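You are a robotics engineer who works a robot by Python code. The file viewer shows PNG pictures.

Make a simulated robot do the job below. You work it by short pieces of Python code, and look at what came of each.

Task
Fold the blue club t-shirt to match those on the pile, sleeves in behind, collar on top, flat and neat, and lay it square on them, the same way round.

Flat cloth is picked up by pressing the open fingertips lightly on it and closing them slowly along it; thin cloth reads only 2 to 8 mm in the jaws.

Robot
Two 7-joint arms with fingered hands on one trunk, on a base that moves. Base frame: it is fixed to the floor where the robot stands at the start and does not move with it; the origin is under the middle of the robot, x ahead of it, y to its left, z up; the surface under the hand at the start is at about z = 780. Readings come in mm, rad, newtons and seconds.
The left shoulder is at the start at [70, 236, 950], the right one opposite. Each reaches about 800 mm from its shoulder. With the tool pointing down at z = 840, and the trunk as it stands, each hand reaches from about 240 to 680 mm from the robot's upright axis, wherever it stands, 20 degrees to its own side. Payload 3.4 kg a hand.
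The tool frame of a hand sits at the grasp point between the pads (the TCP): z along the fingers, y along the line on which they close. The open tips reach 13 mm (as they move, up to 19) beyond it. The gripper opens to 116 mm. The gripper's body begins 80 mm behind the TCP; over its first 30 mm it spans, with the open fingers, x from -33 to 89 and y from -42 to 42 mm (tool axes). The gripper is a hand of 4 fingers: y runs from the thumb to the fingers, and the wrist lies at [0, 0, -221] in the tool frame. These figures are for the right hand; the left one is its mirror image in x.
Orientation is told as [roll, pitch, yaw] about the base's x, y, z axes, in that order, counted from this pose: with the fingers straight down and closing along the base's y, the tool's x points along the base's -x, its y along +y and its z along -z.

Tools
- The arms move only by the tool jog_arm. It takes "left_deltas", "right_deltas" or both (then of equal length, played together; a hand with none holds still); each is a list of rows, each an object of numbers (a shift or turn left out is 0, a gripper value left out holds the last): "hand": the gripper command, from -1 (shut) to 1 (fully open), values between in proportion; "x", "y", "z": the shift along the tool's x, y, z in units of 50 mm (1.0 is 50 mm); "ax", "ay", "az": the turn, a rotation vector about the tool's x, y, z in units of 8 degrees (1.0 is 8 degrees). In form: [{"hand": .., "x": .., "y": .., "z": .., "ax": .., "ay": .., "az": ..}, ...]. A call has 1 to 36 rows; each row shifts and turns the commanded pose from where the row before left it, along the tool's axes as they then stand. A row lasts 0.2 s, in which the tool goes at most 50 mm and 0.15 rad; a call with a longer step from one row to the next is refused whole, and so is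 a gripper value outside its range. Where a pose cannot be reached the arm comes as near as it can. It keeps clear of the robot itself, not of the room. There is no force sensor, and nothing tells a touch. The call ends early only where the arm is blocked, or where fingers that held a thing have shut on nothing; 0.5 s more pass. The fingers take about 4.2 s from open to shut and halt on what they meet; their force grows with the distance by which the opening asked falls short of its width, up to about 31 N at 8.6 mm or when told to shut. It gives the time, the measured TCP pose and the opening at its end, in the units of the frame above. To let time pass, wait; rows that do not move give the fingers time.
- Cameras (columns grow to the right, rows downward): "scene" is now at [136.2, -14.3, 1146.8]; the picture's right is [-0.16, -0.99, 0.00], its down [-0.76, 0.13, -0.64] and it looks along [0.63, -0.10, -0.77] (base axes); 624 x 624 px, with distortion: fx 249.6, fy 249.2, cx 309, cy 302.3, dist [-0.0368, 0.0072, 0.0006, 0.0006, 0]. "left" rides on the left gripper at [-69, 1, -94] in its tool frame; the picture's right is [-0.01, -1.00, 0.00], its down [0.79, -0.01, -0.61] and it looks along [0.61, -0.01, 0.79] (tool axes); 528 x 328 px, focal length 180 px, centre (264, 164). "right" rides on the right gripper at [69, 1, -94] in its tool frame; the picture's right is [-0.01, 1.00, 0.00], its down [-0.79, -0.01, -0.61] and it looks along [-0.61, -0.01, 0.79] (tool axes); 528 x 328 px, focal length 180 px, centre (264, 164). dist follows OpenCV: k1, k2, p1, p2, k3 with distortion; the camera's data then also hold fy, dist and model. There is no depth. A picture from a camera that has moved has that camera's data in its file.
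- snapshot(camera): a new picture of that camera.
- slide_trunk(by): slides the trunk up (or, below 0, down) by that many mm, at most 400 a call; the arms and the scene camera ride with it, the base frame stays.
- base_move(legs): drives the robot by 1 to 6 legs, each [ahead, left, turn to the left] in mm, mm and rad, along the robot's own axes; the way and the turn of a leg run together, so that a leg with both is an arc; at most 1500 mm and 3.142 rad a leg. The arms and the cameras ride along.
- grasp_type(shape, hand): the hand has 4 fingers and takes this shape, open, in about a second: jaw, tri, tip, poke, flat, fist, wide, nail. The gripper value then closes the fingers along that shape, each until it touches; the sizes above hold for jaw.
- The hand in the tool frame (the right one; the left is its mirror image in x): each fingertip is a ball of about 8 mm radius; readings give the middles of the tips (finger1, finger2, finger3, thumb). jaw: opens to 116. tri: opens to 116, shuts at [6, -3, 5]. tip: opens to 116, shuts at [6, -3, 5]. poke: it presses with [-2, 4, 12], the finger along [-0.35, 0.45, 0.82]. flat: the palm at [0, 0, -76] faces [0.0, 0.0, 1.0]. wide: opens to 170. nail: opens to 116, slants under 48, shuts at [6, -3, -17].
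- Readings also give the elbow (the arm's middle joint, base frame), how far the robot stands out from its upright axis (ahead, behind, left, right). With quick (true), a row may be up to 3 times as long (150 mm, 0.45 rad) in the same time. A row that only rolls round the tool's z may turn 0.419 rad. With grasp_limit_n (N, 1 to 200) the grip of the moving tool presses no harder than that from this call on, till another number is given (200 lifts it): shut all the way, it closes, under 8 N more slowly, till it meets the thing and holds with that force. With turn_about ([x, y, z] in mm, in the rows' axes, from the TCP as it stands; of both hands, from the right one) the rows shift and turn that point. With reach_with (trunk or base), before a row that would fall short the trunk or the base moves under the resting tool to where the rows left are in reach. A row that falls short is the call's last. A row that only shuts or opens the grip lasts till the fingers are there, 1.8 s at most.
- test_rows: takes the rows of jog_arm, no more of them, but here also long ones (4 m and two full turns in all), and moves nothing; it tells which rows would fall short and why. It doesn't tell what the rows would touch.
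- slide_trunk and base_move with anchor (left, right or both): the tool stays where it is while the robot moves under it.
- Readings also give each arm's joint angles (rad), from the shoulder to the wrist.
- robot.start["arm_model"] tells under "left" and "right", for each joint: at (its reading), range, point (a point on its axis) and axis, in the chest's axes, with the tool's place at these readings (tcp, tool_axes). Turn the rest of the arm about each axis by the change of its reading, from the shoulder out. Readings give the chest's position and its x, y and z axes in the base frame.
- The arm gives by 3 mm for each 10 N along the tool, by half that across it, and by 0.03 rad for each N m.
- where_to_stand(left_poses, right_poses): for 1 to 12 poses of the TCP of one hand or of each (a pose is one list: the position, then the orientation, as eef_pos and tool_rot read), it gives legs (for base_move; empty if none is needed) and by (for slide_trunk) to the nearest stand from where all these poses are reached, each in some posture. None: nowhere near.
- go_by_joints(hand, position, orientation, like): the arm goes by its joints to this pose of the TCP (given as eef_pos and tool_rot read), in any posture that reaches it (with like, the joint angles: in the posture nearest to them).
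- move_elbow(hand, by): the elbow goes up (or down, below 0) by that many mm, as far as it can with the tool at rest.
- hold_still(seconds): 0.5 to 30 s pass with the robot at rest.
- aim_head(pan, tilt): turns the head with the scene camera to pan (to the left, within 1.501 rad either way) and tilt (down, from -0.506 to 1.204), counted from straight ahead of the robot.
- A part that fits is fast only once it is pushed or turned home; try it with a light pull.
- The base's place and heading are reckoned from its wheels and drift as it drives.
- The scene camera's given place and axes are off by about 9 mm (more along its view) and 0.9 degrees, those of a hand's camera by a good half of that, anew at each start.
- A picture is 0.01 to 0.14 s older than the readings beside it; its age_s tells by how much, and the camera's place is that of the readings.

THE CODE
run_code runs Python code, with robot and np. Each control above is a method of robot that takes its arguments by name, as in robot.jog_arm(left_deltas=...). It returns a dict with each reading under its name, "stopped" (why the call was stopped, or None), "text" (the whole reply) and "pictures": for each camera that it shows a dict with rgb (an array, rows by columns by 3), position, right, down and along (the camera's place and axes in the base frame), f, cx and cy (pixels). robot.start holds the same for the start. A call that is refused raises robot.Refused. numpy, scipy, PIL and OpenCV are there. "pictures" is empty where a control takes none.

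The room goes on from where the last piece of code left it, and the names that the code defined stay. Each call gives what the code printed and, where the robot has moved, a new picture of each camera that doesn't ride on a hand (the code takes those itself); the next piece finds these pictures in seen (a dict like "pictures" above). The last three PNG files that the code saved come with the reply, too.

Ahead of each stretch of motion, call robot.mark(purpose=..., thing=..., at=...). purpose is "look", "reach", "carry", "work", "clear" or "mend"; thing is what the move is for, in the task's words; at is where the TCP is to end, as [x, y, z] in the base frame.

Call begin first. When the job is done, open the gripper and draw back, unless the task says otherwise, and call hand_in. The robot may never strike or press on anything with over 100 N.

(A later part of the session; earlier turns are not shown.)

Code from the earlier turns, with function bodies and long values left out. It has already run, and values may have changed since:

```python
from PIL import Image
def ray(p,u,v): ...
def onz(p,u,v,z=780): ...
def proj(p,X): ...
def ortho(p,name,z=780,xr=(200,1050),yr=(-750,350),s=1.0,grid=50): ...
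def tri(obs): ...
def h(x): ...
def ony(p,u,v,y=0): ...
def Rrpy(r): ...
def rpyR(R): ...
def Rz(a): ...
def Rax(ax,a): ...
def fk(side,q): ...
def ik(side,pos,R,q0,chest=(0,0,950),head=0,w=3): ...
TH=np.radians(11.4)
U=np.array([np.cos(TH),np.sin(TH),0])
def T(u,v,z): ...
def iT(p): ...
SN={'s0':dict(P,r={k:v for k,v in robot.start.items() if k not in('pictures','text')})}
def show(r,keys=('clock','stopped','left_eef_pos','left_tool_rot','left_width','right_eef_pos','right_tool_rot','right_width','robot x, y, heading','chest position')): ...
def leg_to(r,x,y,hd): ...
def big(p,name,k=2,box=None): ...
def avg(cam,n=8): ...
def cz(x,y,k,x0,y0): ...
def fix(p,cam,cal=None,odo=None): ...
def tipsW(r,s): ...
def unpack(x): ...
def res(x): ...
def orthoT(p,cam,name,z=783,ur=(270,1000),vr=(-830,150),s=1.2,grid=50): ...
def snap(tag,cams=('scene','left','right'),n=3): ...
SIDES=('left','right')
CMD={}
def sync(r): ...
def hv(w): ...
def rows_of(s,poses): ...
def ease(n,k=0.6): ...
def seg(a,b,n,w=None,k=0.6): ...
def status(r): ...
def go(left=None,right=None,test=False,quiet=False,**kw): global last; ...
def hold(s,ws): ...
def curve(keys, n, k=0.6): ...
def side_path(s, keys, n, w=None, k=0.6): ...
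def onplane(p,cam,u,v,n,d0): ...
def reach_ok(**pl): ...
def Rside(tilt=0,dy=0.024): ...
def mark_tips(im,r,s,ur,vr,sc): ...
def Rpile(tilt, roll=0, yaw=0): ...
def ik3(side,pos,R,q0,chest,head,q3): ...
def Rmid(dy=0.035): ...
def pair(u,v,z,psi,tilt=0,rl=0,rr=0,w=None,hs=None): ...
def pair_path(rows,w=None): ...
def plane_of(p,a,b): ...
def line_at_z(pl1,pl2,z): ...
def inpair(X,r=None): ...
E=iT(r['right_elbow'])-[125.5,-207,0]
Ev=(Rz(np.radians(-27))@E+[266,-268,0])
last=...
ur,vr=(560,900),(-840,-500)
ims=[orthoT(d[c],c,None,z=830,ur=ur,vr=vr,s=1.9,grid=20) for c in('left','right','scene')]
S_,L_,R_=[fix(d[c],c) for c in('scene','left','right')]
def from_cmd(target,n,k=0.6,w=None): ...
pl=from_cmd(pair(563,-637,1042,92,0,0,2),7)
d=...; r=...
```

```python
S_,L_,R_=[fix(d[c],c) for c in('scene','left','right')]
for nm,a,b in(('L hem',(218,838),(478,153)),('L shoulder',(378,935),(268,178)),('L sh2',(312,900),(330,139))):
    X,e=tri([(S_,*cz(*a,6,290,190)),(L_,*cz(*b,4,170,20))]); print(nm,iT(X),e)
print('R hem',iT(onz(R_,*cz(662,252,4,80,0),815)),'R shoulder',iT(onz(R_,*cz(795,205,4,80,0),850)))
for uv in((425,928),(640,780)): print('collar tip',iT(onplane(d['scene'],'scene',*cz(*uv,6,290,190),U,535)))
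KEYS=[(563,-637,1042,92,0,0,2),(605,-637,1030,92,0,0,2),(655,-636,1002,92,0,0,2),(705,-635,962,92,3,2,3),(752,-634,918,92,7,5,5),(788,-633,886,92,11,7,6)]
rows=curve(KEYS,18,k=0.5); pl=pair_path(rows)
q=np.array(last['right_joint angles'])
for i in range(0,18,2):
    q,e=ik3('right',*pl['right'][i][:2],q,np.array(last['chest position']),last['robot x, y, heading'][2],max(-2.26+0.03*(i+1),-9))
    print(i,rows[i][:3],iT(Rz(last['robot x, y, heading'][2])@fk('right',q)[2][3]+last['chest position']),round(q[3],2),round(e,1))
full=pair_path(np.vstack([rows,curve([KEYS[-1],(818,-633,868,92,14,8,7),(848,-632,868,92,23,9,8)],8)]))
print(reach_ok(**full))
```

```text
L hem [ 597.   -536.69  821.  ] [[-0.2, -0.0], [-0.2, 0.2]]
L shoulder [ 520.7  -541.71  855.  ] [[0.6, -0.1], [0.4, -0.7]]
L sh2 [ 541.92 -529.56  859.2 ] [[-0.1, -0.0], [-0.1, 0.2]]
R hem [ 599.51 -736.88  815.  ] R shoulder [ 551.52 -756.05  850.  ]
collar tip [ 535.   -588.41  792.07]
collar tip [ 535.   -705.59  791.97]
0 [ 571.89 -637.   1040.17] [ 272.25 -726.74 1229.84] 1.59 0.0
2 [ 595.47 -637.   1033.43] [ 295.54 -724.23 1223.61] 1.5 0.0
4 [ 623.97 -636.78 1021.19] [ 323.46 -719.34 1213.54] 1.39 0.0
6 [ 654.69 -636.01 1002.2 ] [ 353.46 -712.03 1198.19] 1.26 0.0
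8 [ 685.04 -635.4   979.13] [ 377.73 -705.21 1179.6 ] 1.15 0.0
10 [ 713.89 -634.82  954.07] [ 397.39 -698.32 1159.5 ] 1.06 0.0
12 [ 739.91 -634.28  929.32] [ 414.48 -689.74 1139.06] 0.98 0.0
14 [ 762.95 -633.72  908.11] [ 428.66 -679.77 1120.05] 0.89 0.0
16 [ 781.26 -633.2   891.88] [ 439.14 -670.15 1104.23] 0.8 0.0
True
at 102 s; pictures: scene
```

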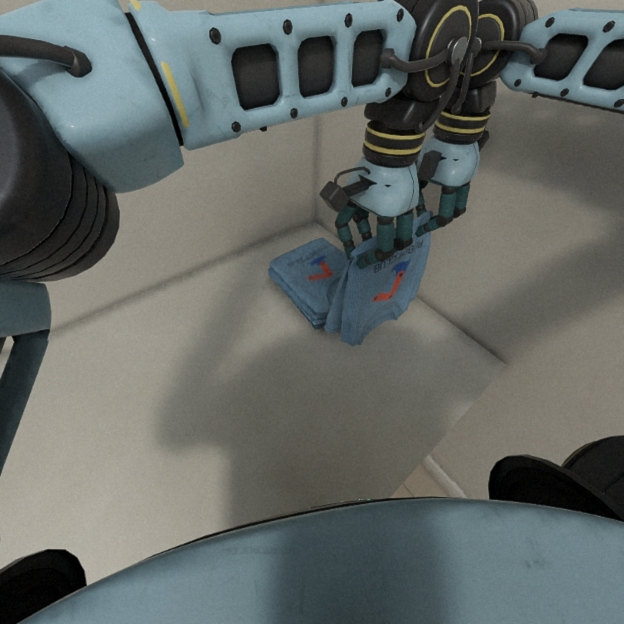

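```python
KEYS=[(563,-637,1042,92,0,0,2),(615,-636.5,1035,92,0,0,2),(665,-635.5,1014,92,1,0,2),(715,-634,972,92,4,2,3),(762,-632.5,925,92,8,5,5),(795,-631.5,892,92,11,7,6)]
rows=curve(KEYS,18,k=0.5); pl=pair_path(rows)
if reach_ok(**pl):
    r=go(**pl); print(r['stands out'],iT(r['right_elbow']))
    d=snap('g3h'); big(d['scene'],'a.png',7,(250,200,420,350)); big(d['left'],'b.png',2.2); big(d['right'],'c.png',2.2)
```

```text
t 109.9 stopped None
left uvz [ 794.23 -563.81  890.9 ] err [ 1.62 -0.77 -1.1 ] rot err [ 0.12  0.03 -0.21] w 14.8
   tips [[-18.5, 8.1, 2.4], [18.6, 7.6, 2.3], [19.0, -11.6, 2.6], [-18.8, -11.2, 1.6]] tip z [876.81 881.45 884.84 881.21] q [1.866, -0.145, -2.068, 0.77, -1.138, 1.265, 1.333]
right uvz [ 798.64 -701.8   891.1 ] err [ 1.25 -1.84 -0.9 ] rot err [0.06 0.19 0.  ] w 14.0
   tips [[18.7, 5.9, 0.5], [-18.5, 8.5, 2.0], [-19.0, -9.8, 2.4], [19.3, -10.6, 1.9]] tip z [883.43 877.66 880.63 885.21] q [1.833, 0.161, -2.126, 0.688, -1.107, 1.269, -0.061]
chest [ 263.   -267.05 1069.9 ] [306.2, -208.9, -0.256]
[730.0, 260.0, 300.0, 330.0] [ 450.64 -643.77 1126.  ]
at 111 s; pictures: scene, a.png, b.png, c.png
```

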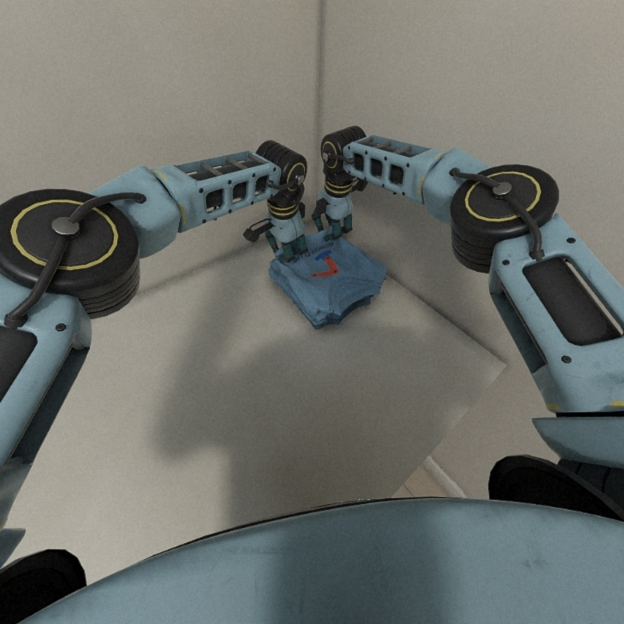

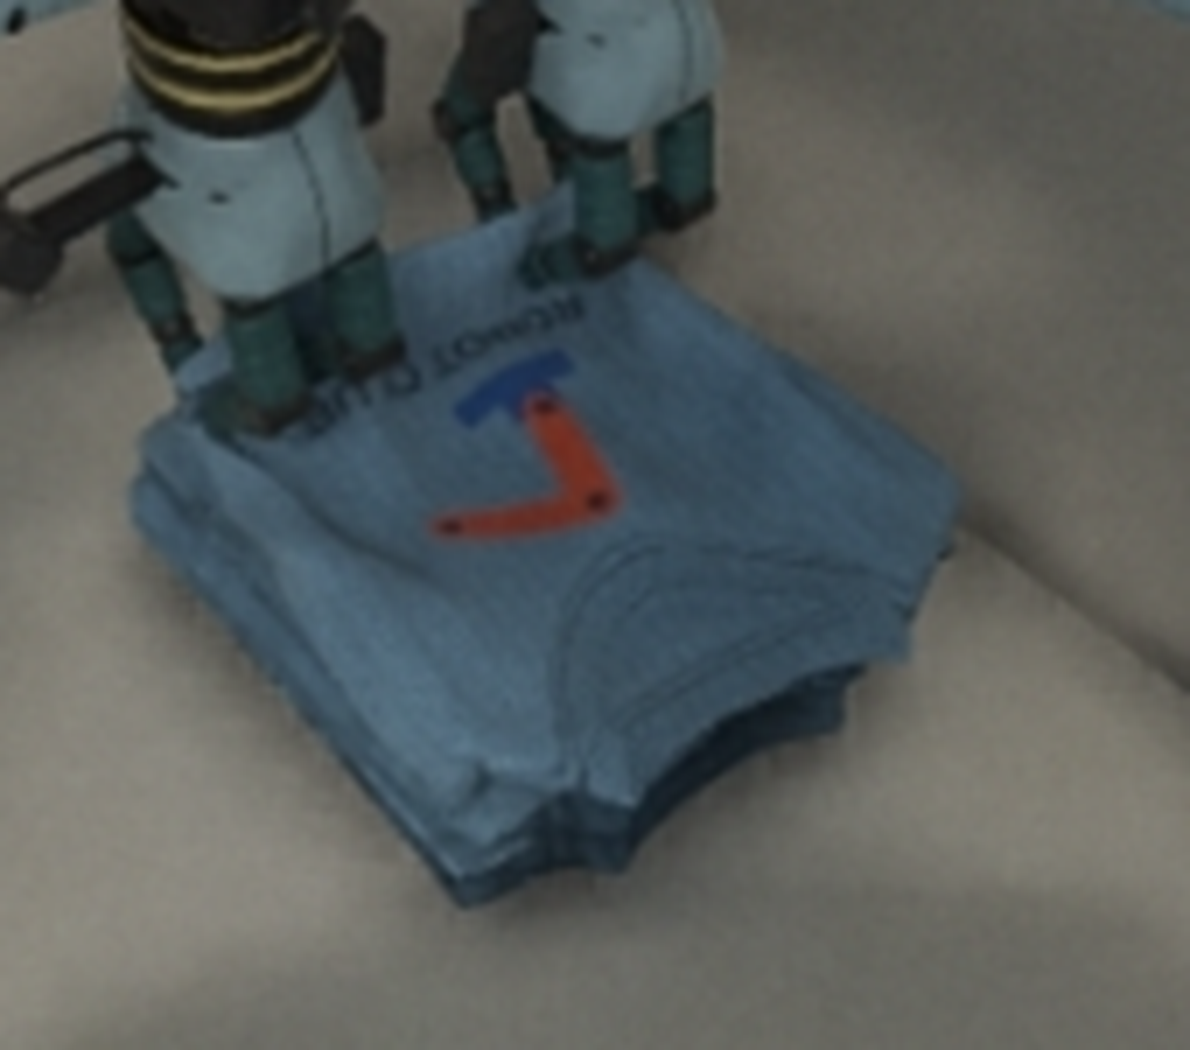

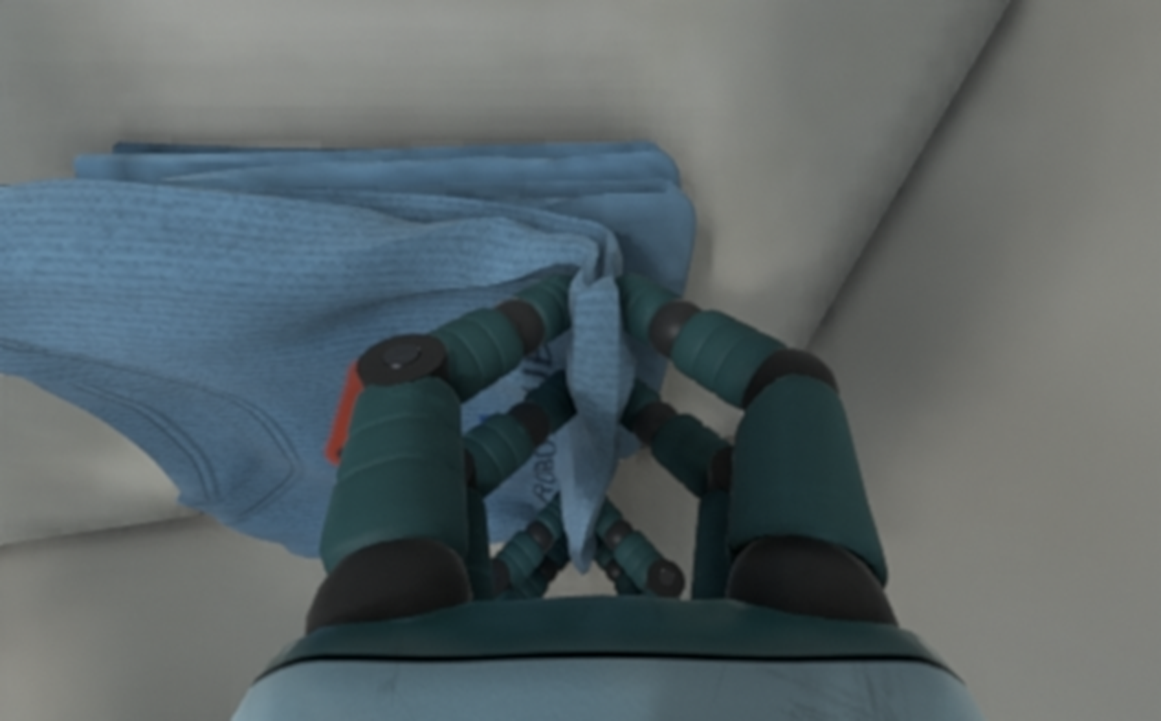

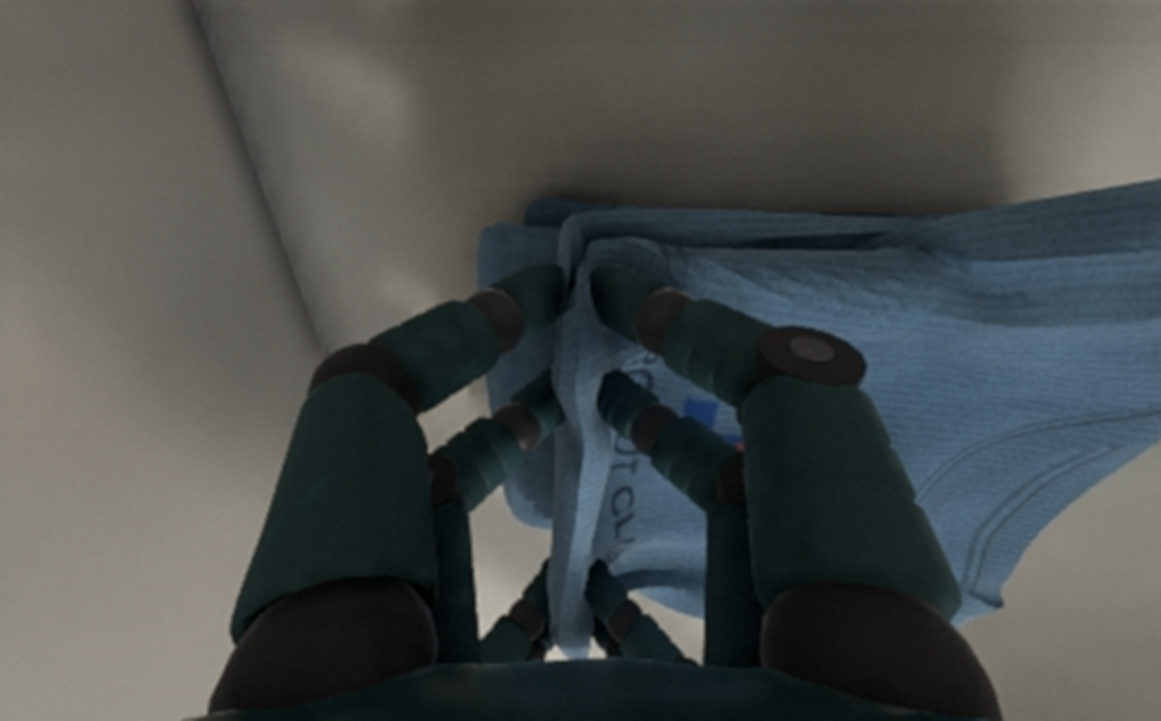

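```python
S_,L_,R_=[fix(d[c],c) for c in('scene','left','right')]
sc=lambda a:cz(*a,7,250,200); hc=lambda a:cz(*a,2.2,0,0)
for nm,o in(('R collar tip',[(S_,*sc((908,660))),(L_,*hc((178,500)))]),('L collar tip',[(S_,*sc((635,808))),(R_,*hc((1002,605)))]),
  ('logo elbow',[(S_,*sc((598,500))),(L_,*hc((338,447)))]),('neck low',[(S_,*sc((625,552))),(L_,*hc((302,462)))]),
  ('R shoulder',[(S_,*sc((960,500))),(L_,*hc((300,556)))]),('base corner',[(S_,*sc((562,350))),(R_,*hc((685,400)))])):
    X,e=tri(o); print(nm,iT(X),e)
ur,vr=(570,900),(-800,-480)
Image.fromarray(np.hstack([orthoT(SN[t]['scene'],'scene',None,z=z,ur=ur,vr=vr,s=1.9,grid=20) for t,z in(('g3h',858),('g3f',835))])).save('a.png')
Image.fromarray(np.hstack([orthoT(d[c],c,None,z=845,ur=ur,vr=vr,s=1.9,grid=20) for c in('left','right')])).save('b.png')
```

```text
R collar tip [ 592.23 -687.83  844.7 ] [[0.0, -0.1], [-0.1, -0.2]]
L collar tip [ 594.9  -570.34  849.9 ] [[-0.2, -0.0], [0.5, -0.1]]
logo elbow [ 693.28 -633.94  865.4 ] [[-0.3, 0.7], [0.7, 1.7]]
neck low [ 675.56 -634.75  862.9 ] [[0.8, -1.8], [-2.0, -4.4]]
R shoulder [ 629.36 -748.06  857.3 ] [[0.1, -0.5], [-0.3, -0.8]]
base corner [ 764.77 -674.47  866.9 ] [[-0.4, -0.2], [1.3, -0.7]]
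at 111 s; pictures: a.png, b.png
```

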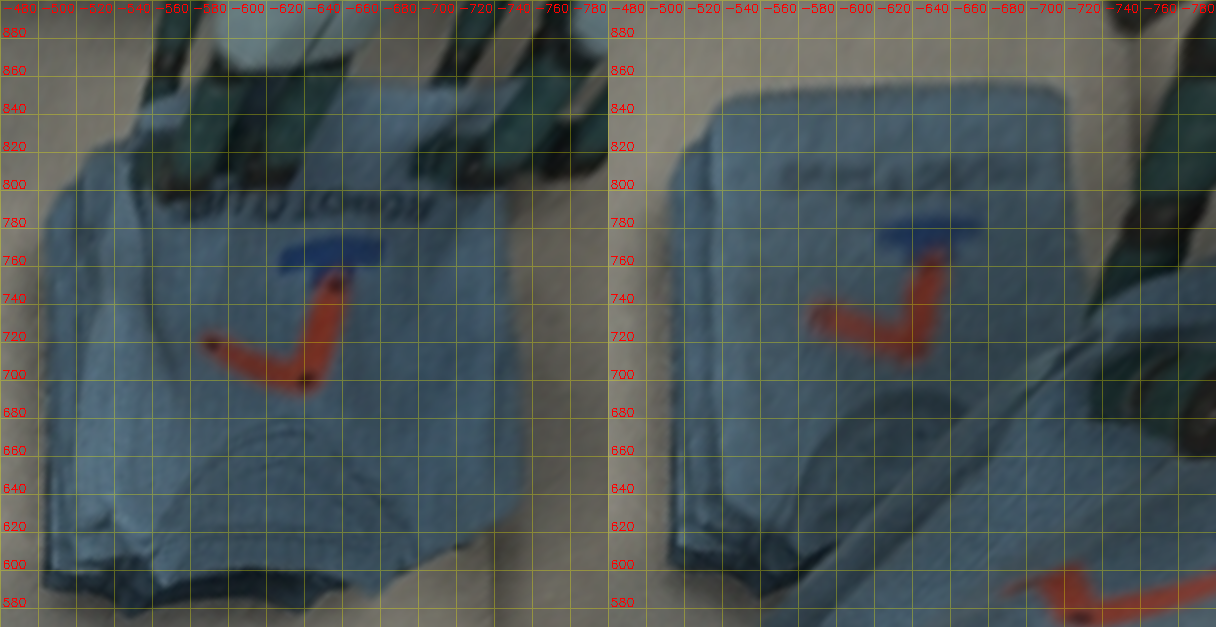

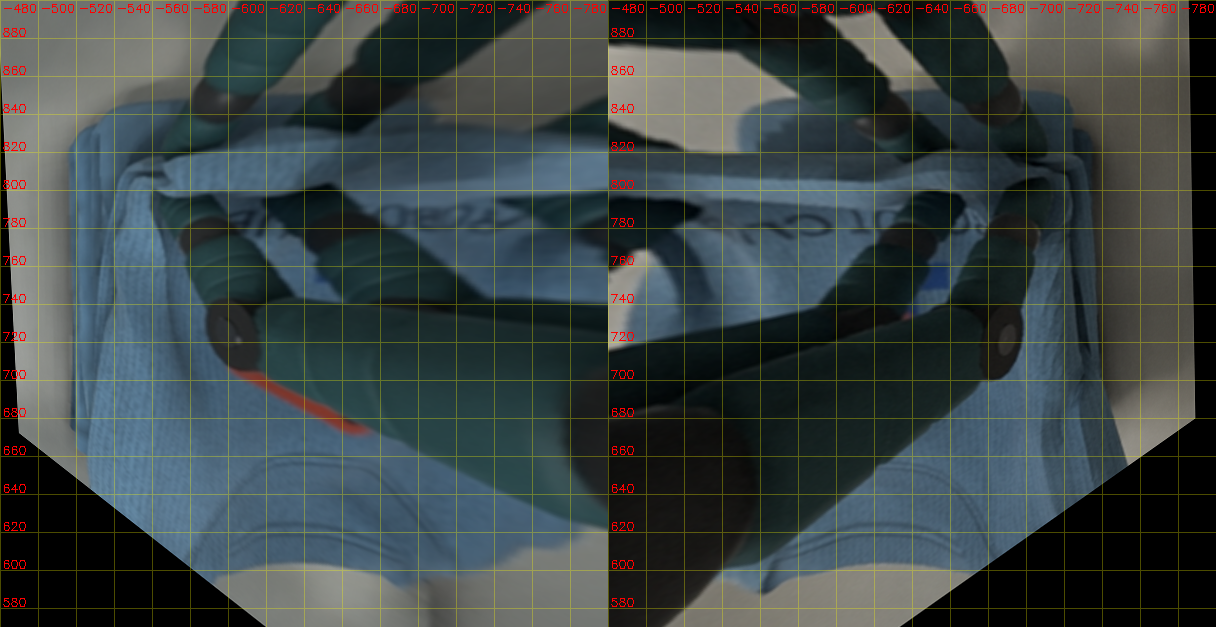

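```python
rows=curve([KEYS[-1],(811,-630.5,880,92,13,8,7),(824,-629.5,873,92,15,8,7)],5,k=0.6); pl=pair_path(rows)
if reach_ok(**pl):
    r=go(**pl)
    d=snap('g3i'); big(d['scene'],'a.png',7,(250,200,420,350)); big(d['left'],'b.png',2.2); big(d['right'],'c.png',2.2)
```

```text
t 115.3 stopped None
left uvz [ 823.02 -561.66  871.9 ] err [ 1.41 -0.62 -1.1 ] rot err [ 0.12 -0.1  -0.08] w 14.5
   tips [[-18.5, 8.1, 2.4], [18.6, 7.1, 1.9], [19.0, -11.6, 2.6], [-18.8, -11.2, 1.6]] tip z [856.97 862.81 867.03 862.68] q [1.822, -0.148, -2.112, 0.731, -1.192, 1.189, 1.326]
right uvz [ 827.78 -700.44  871.8 ] err [ 1.39 -2.48 -1.2 ] rot err [-0.13  0.08 -0.22] w 13.8
   tips [[18.7, 5.9, 0.5], [-18.5, 8.5, 2.0], [-19.0, -9.8, 2.4], [19.3, -10.6, 1.9]] tip z [864.13 857.43 861.65 867.07] q [1.737, 0.063, -2.114, 0.501, -1.119, 1.199, -0.117]
chest [ 262.93 -266.94 1069.9 ] [306.2, -208.9, -0.256]
at 117 s; pictures: scene, a.png, b.png, c.png
```

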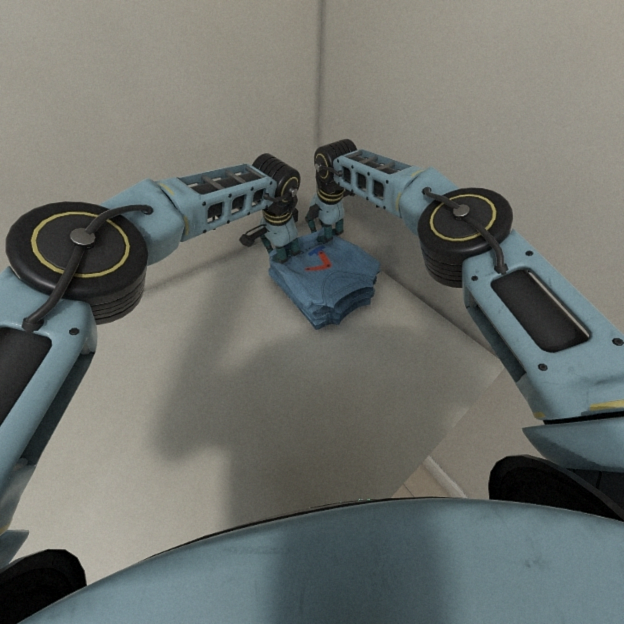

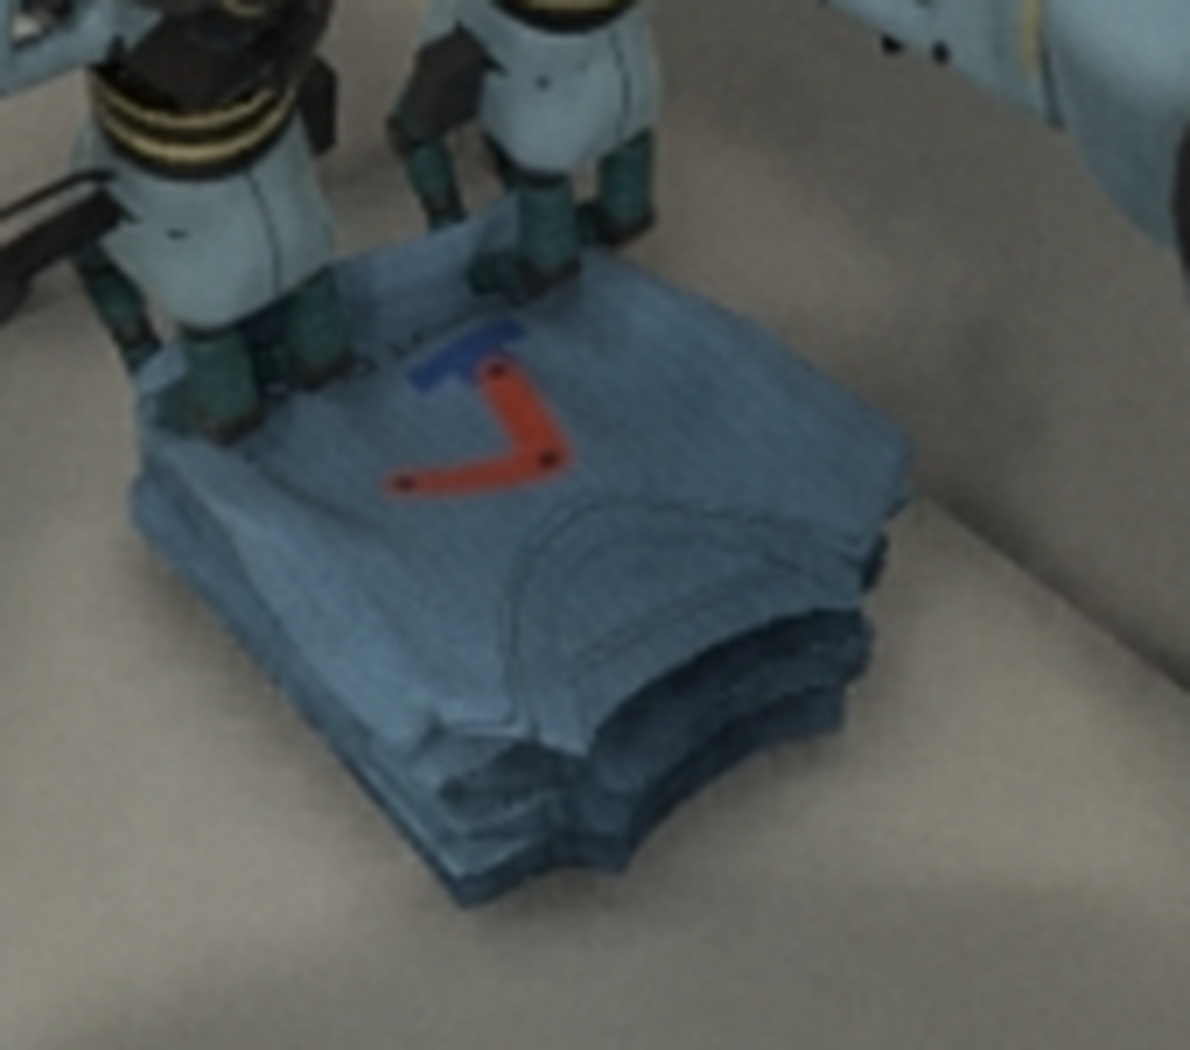

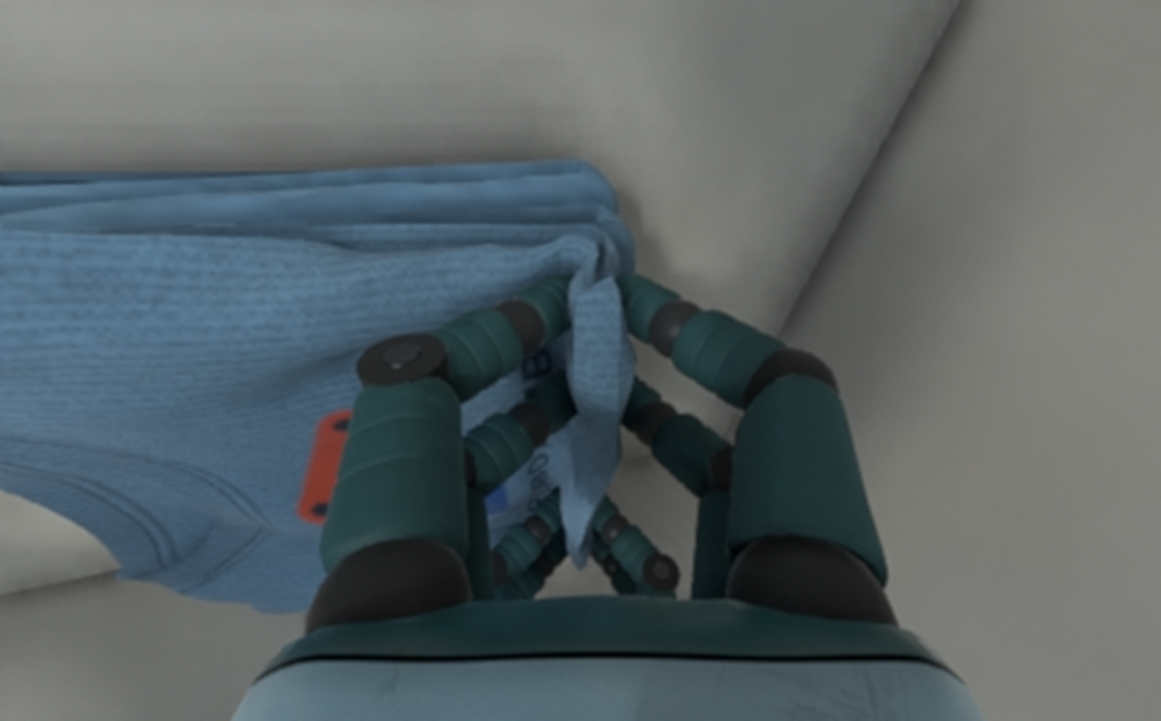

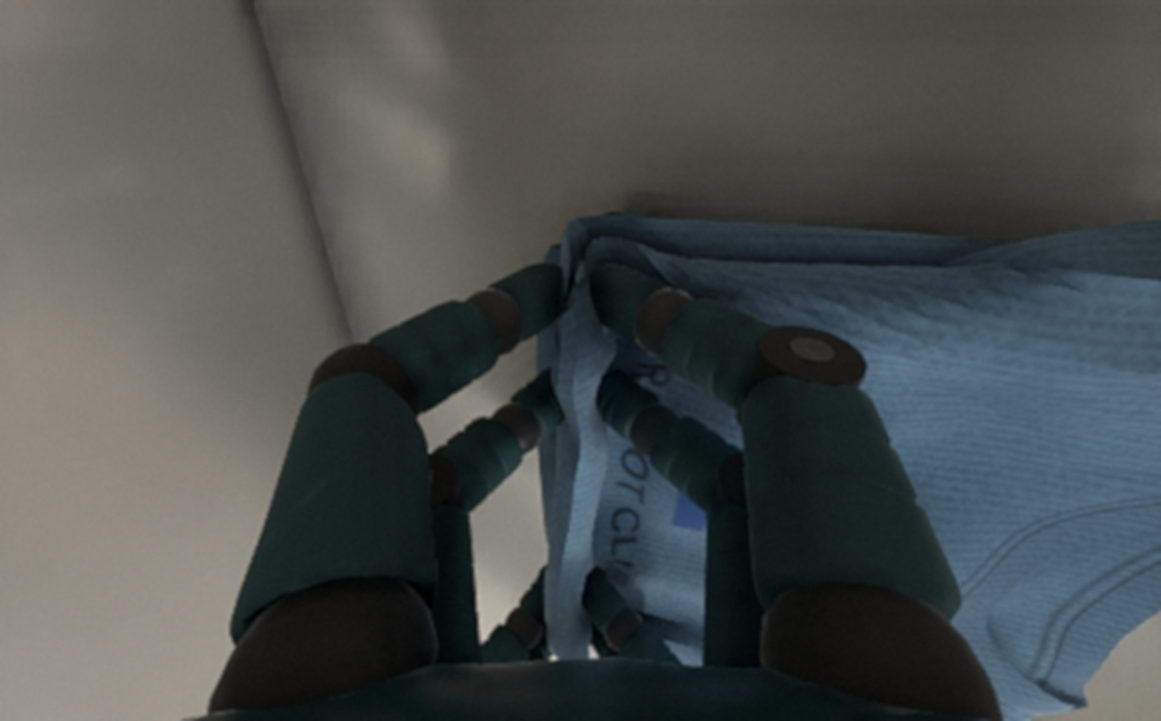

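```python
S_,L_,R_=[fix(d[c],c) for c in('scene','left','right')]
for nm,o in(('R collar tip',[(S_,*sc((860,608))),(L_,*hc((115,577)))]),('L collar tip',[(S_,*sc((585,755))),(R_,*hc((1085,707)))]),
  ('logo elbow',[(S_,*sc((548,459))),(L_,*hc((320,510)))]),('logo tip',[(S_,*sc((402,483))),(L_,*hc((341,425)))]),
  ('R shoulder',[(S_,*sc((912,450))),(L_,*hc((255,611)))])):
    X,e=tri(o); print(nm,iT(X),e)
print('pile lowest collar tip',iT(onz(S_,*sc((625,872)),787)), 'corner',iT(onz(S_,*sc((465,908)),785)))
ur,vr=(570,900),(-800,-480)
Image.fromarray(np.hstack([orthoT(d[c],c,None,z=845,ur=ur,vr=vr,s=1.9,grid=20) for c in('left','right')])).save('b.png')
```

```text
R collar tip [ 615.76 -687.47  849.6 ] [[0.1, -0.1], [-0.2, -0.3]]
L collar tip [ 618.97 -569.89  851.3 ] [[-0.3, -0.0], [0.9, 0.0]]
logo elbow [ 720.81 -635.    865.8 ] [[0.1, -0.2], [-0.3, -0.5]]
logo tip [ 742.96 -588.36  862.5 ] [[0.1, -0.3], [-0.4, -0.8]]
R shoulder [ 650.9  -743.42  862.  ] [[-0.3, 1.1], [1.2, 2.1]]
pile lowest collar tip [ 607.63 -585.84  787.  ] corner [ 628.21 -533.48  785.  ]
at 117 s; pictures: b.png
```

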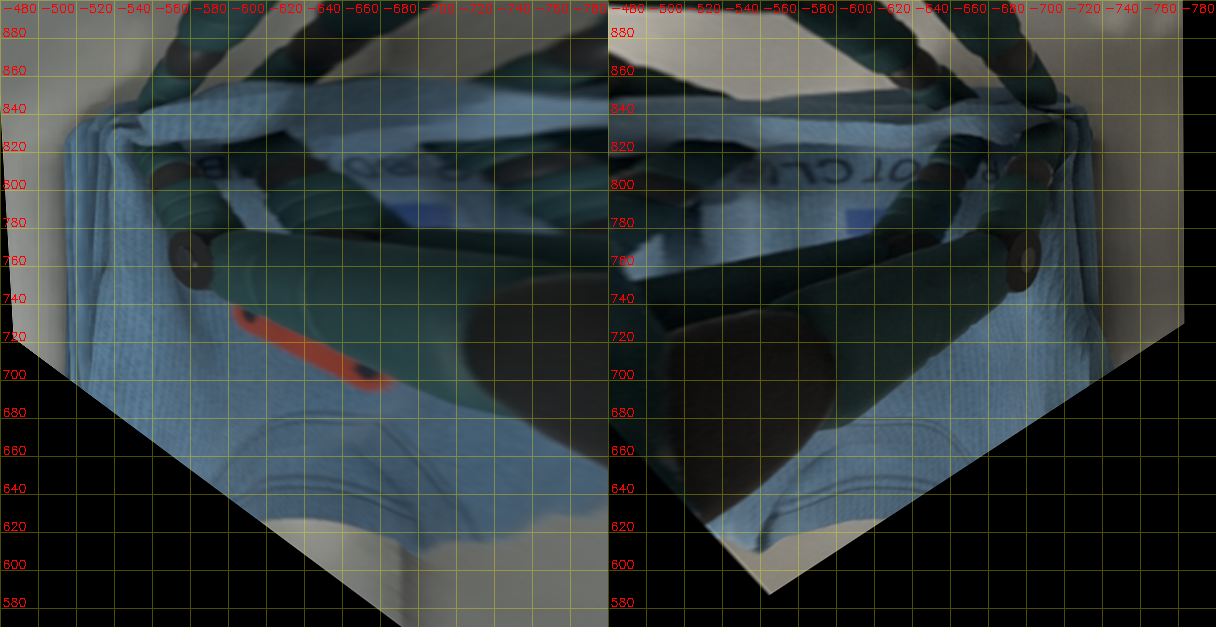

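```python
def by_near(un,zn,tilt,w,v=-629.5,rl=8,rr=7):
    t=np.radians(tilt); a=w/2+8
    return pair(un+a*np.cos(t)-4.5*np.sin(t),v,zn+a*np.sin(t)+4.5*np.cos(t),92,tilt,rl,rr,w)
ps=[pair(824,-629.5,874,92,15,8,7,w) for w in(18,22,26)]
ps+=[by_near(un,zn,t,w) for un,zn,t,w in((807,866,16,31),(809,868,18,36),(811,869,20,41),(813,870,22,46),(815,871,23.5,50),(816,871,24,50))]
pl={s:[p[s] for p in ps] for s in SIDES}
print([iT(p['right'][0]).round().tolist() for p in ps])
sw=[by_near(un,zn,t,50) for un,zn,t in((824,872,27),(834,872,30),(843,873,33),(848,880,35))]
print(reach_ok(**{s:pl[s]+[p[s] for p in sw] for s in SIDES}))
if reach_ok(**pl):
    robot.mark(purpose='clear',thing='folded blue club t-shirt on the pile',at=pl['right'][-1][0].round().tolist())
    r=go(**pl)
    d=snap('g3j'); big(d['scene'],'a.png',7,(250,200,420,350)); big(d['left'],'b.png',2.2); big(d['right'],'c.png',2.2)
```

```text
[[826.0, -698.0, 874.0], [826.0, -698.0, 874.0], [826.0, -698.0, 874.0], [831.0, -698.0, 877.0], [835.0, -698.0, 880.0], [839.0, -698.0, 883.0], [842.0, -698.0, 886.0], [846.0, -698.0, 888.0], [847.0, -698.0, 889.0]]
True
t 122.2 stopped None
left uvz [ 843.36 -561.98  886.9 ] err [ 1.43 -0.94 -1.63] rot err [-0.09  0.26  0.04] w 50.0
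   tips [[-18.5, 33.3, 5.8], [19.9, 32.1, 3.6], [17.9, -32.6, 5.0], [-18.2, -32.9, 5.4]] tip z [857.8  865.63 889.85 884.57] q [1.873, -0.161, -2.175, 0.784, -1.279, 1.136, 1.426]
right uvz [ 847.95 -699.61  887.1 ] err [ 1.24 -1.65 -1.43] rot err [-0.13  0.08 -0.11] w 49.8
   tips [[18.5, 32.8, 4.8], [-19.4, 33.0, 4.2], [-18.5, -32.6, 5.0], [17.7, -32.8, 3.8]] tip z [863.85 859.63 885.38 891.02] q [1.796, 0.166, -2.107, 0.702, -1.155, 1.011, -0.04]
chest [ 263.12 -266.98 1069.9 ] [306.2, -208.9, -0.256]
at 122 s; pictures: scene, a.png, b.png, c.png
```

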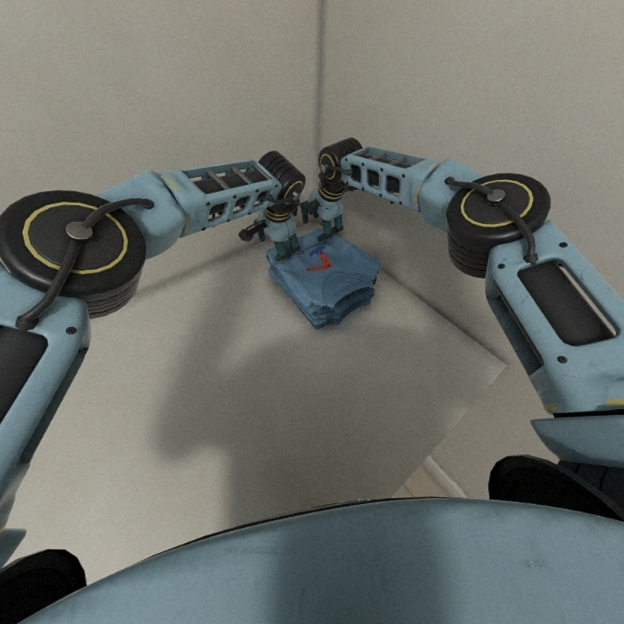

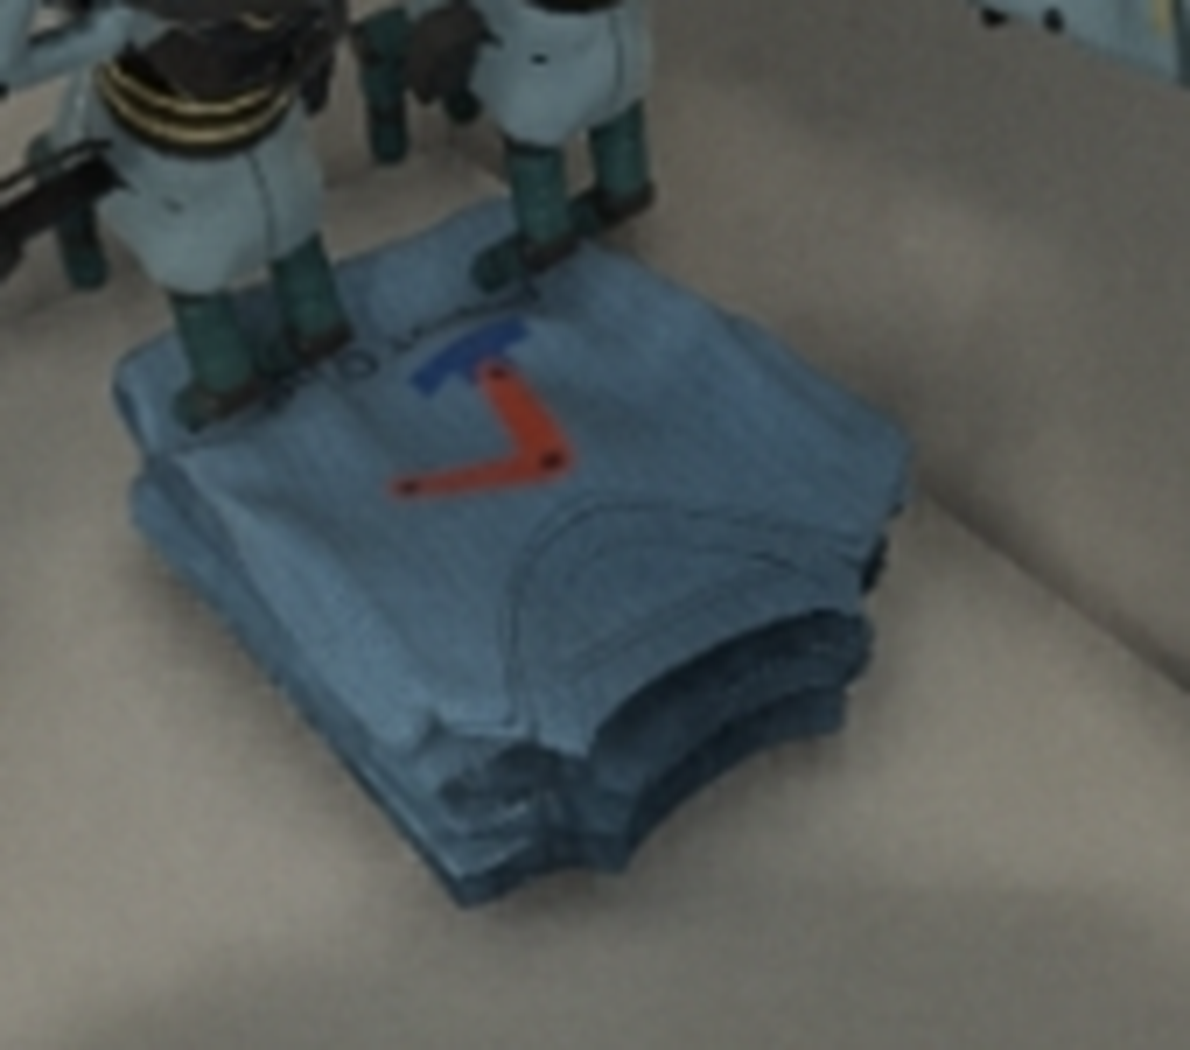

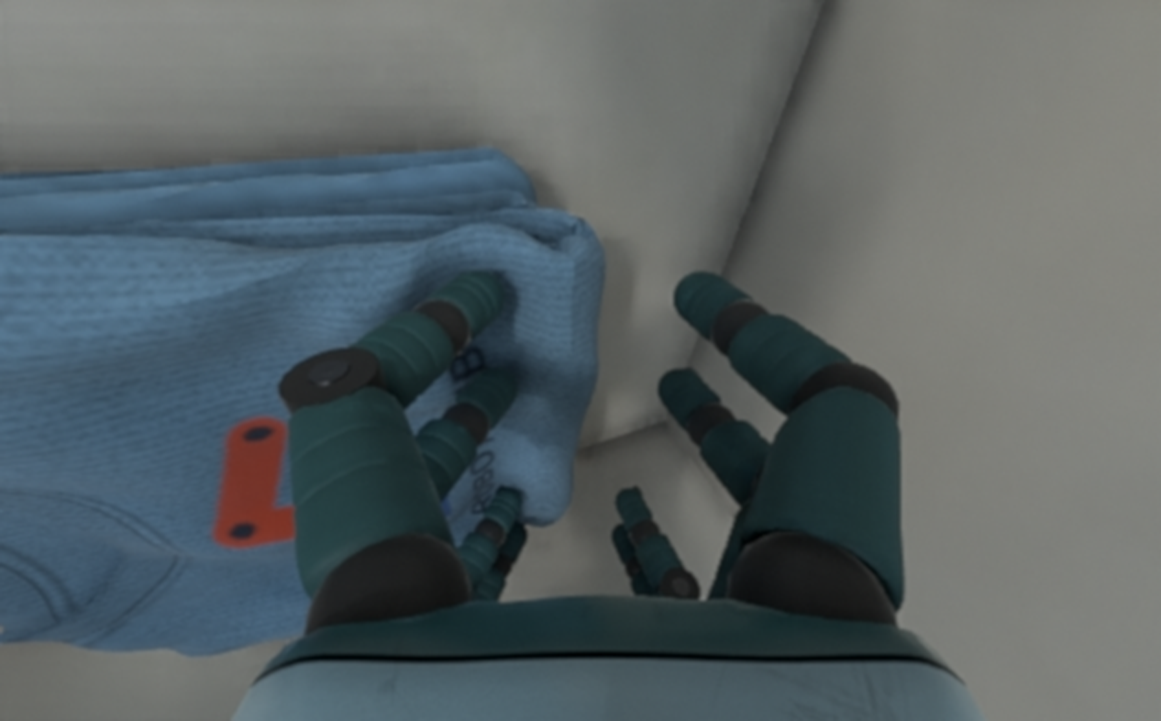

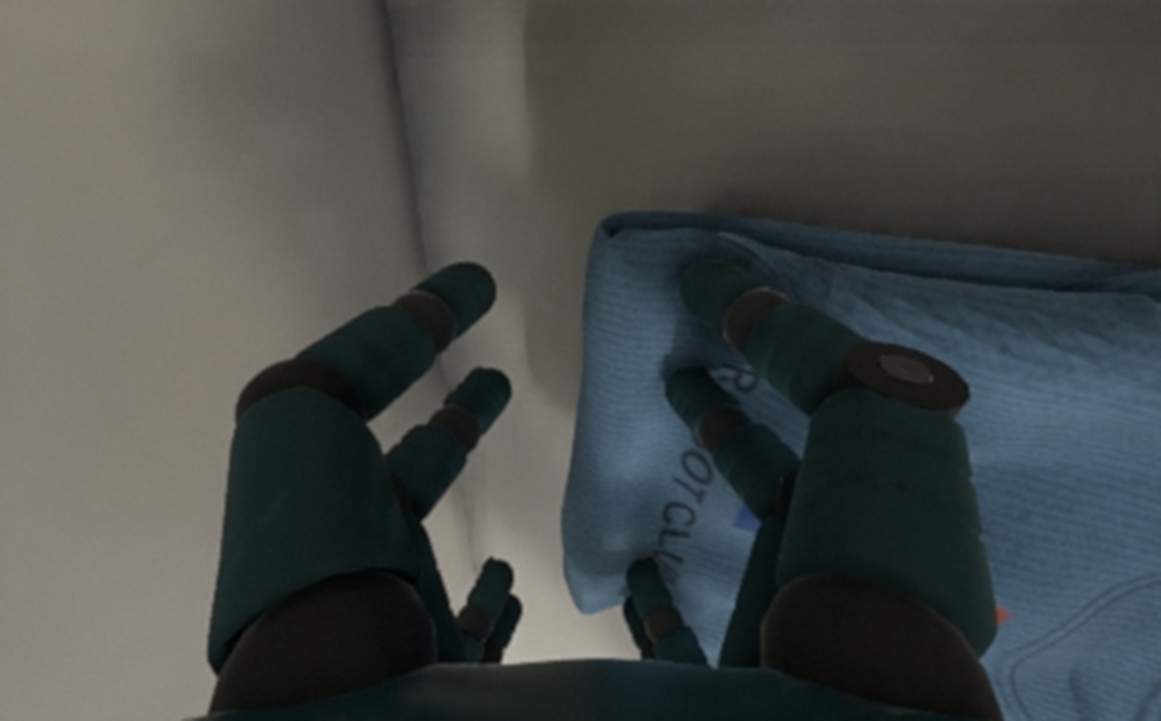

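```python
c0=iT((CMD['left'][0]+CMD['right'][0])/2)
rows=curve([(c0[0],c0[1],c0[2],92,24,8,7),(c0[0]-4,c0[1],c0[2]+30,92,23,8,7),(c0[0]-35,c0[1]+4,c0[2]+85,92,18,8,7)],7,k=0.6); pl=pair_path(rows)
if reach_ok(**pl):
    r=go(**pl)
    d=snap('g3k',n=6); big(d['scene'],'a.png',8,(250,210,400,340)); big(d['left'],'b.png',3,(20,40,420,300)); big(d['right'],'c.png',3,(128,40,528,300))
```

```text
t 124.1 stopped None
left uvz [ 808.46 -557.5   972.1 ] err [ 1.53 -0.45 -1.43] rot err [ 0.2   0.06 -0.1 ] w 50.0
   tips [[-18.5, 33.3, 5.8], [19.9, 32.1, 3.6], [17.9, -32.6, 5.0], [-18.2, -32.9, 5.4]] tip z [945.94 953.58 971.79 966.61] q [2.019, -0.122, -2.044, 0.808, -1.168, 1.326, 1.36]
right uvz [ 813.28 -696.49  972.3 ] err [ 1.57 -2.53 -1.23] rot err [0.12 0.04 0.08] w 49.8
   tips [[18.5, 32.8, 4.8], [-19.4, 33.0, 4.2], [-18.5, -32.6, 5.0], [17.7, -32.8, 3.8]] tip z [951.92 947.89 967.36 972.89] q [1.979, 0.183, -2.121, 0.74, -1.068, 1.255, -0.051]
chest [ 262.93 -266.94 1070.2 ] [306.2, -208.9, -0.256]
at 124 s; pictures: scene, a.png, b.png, c.png
```

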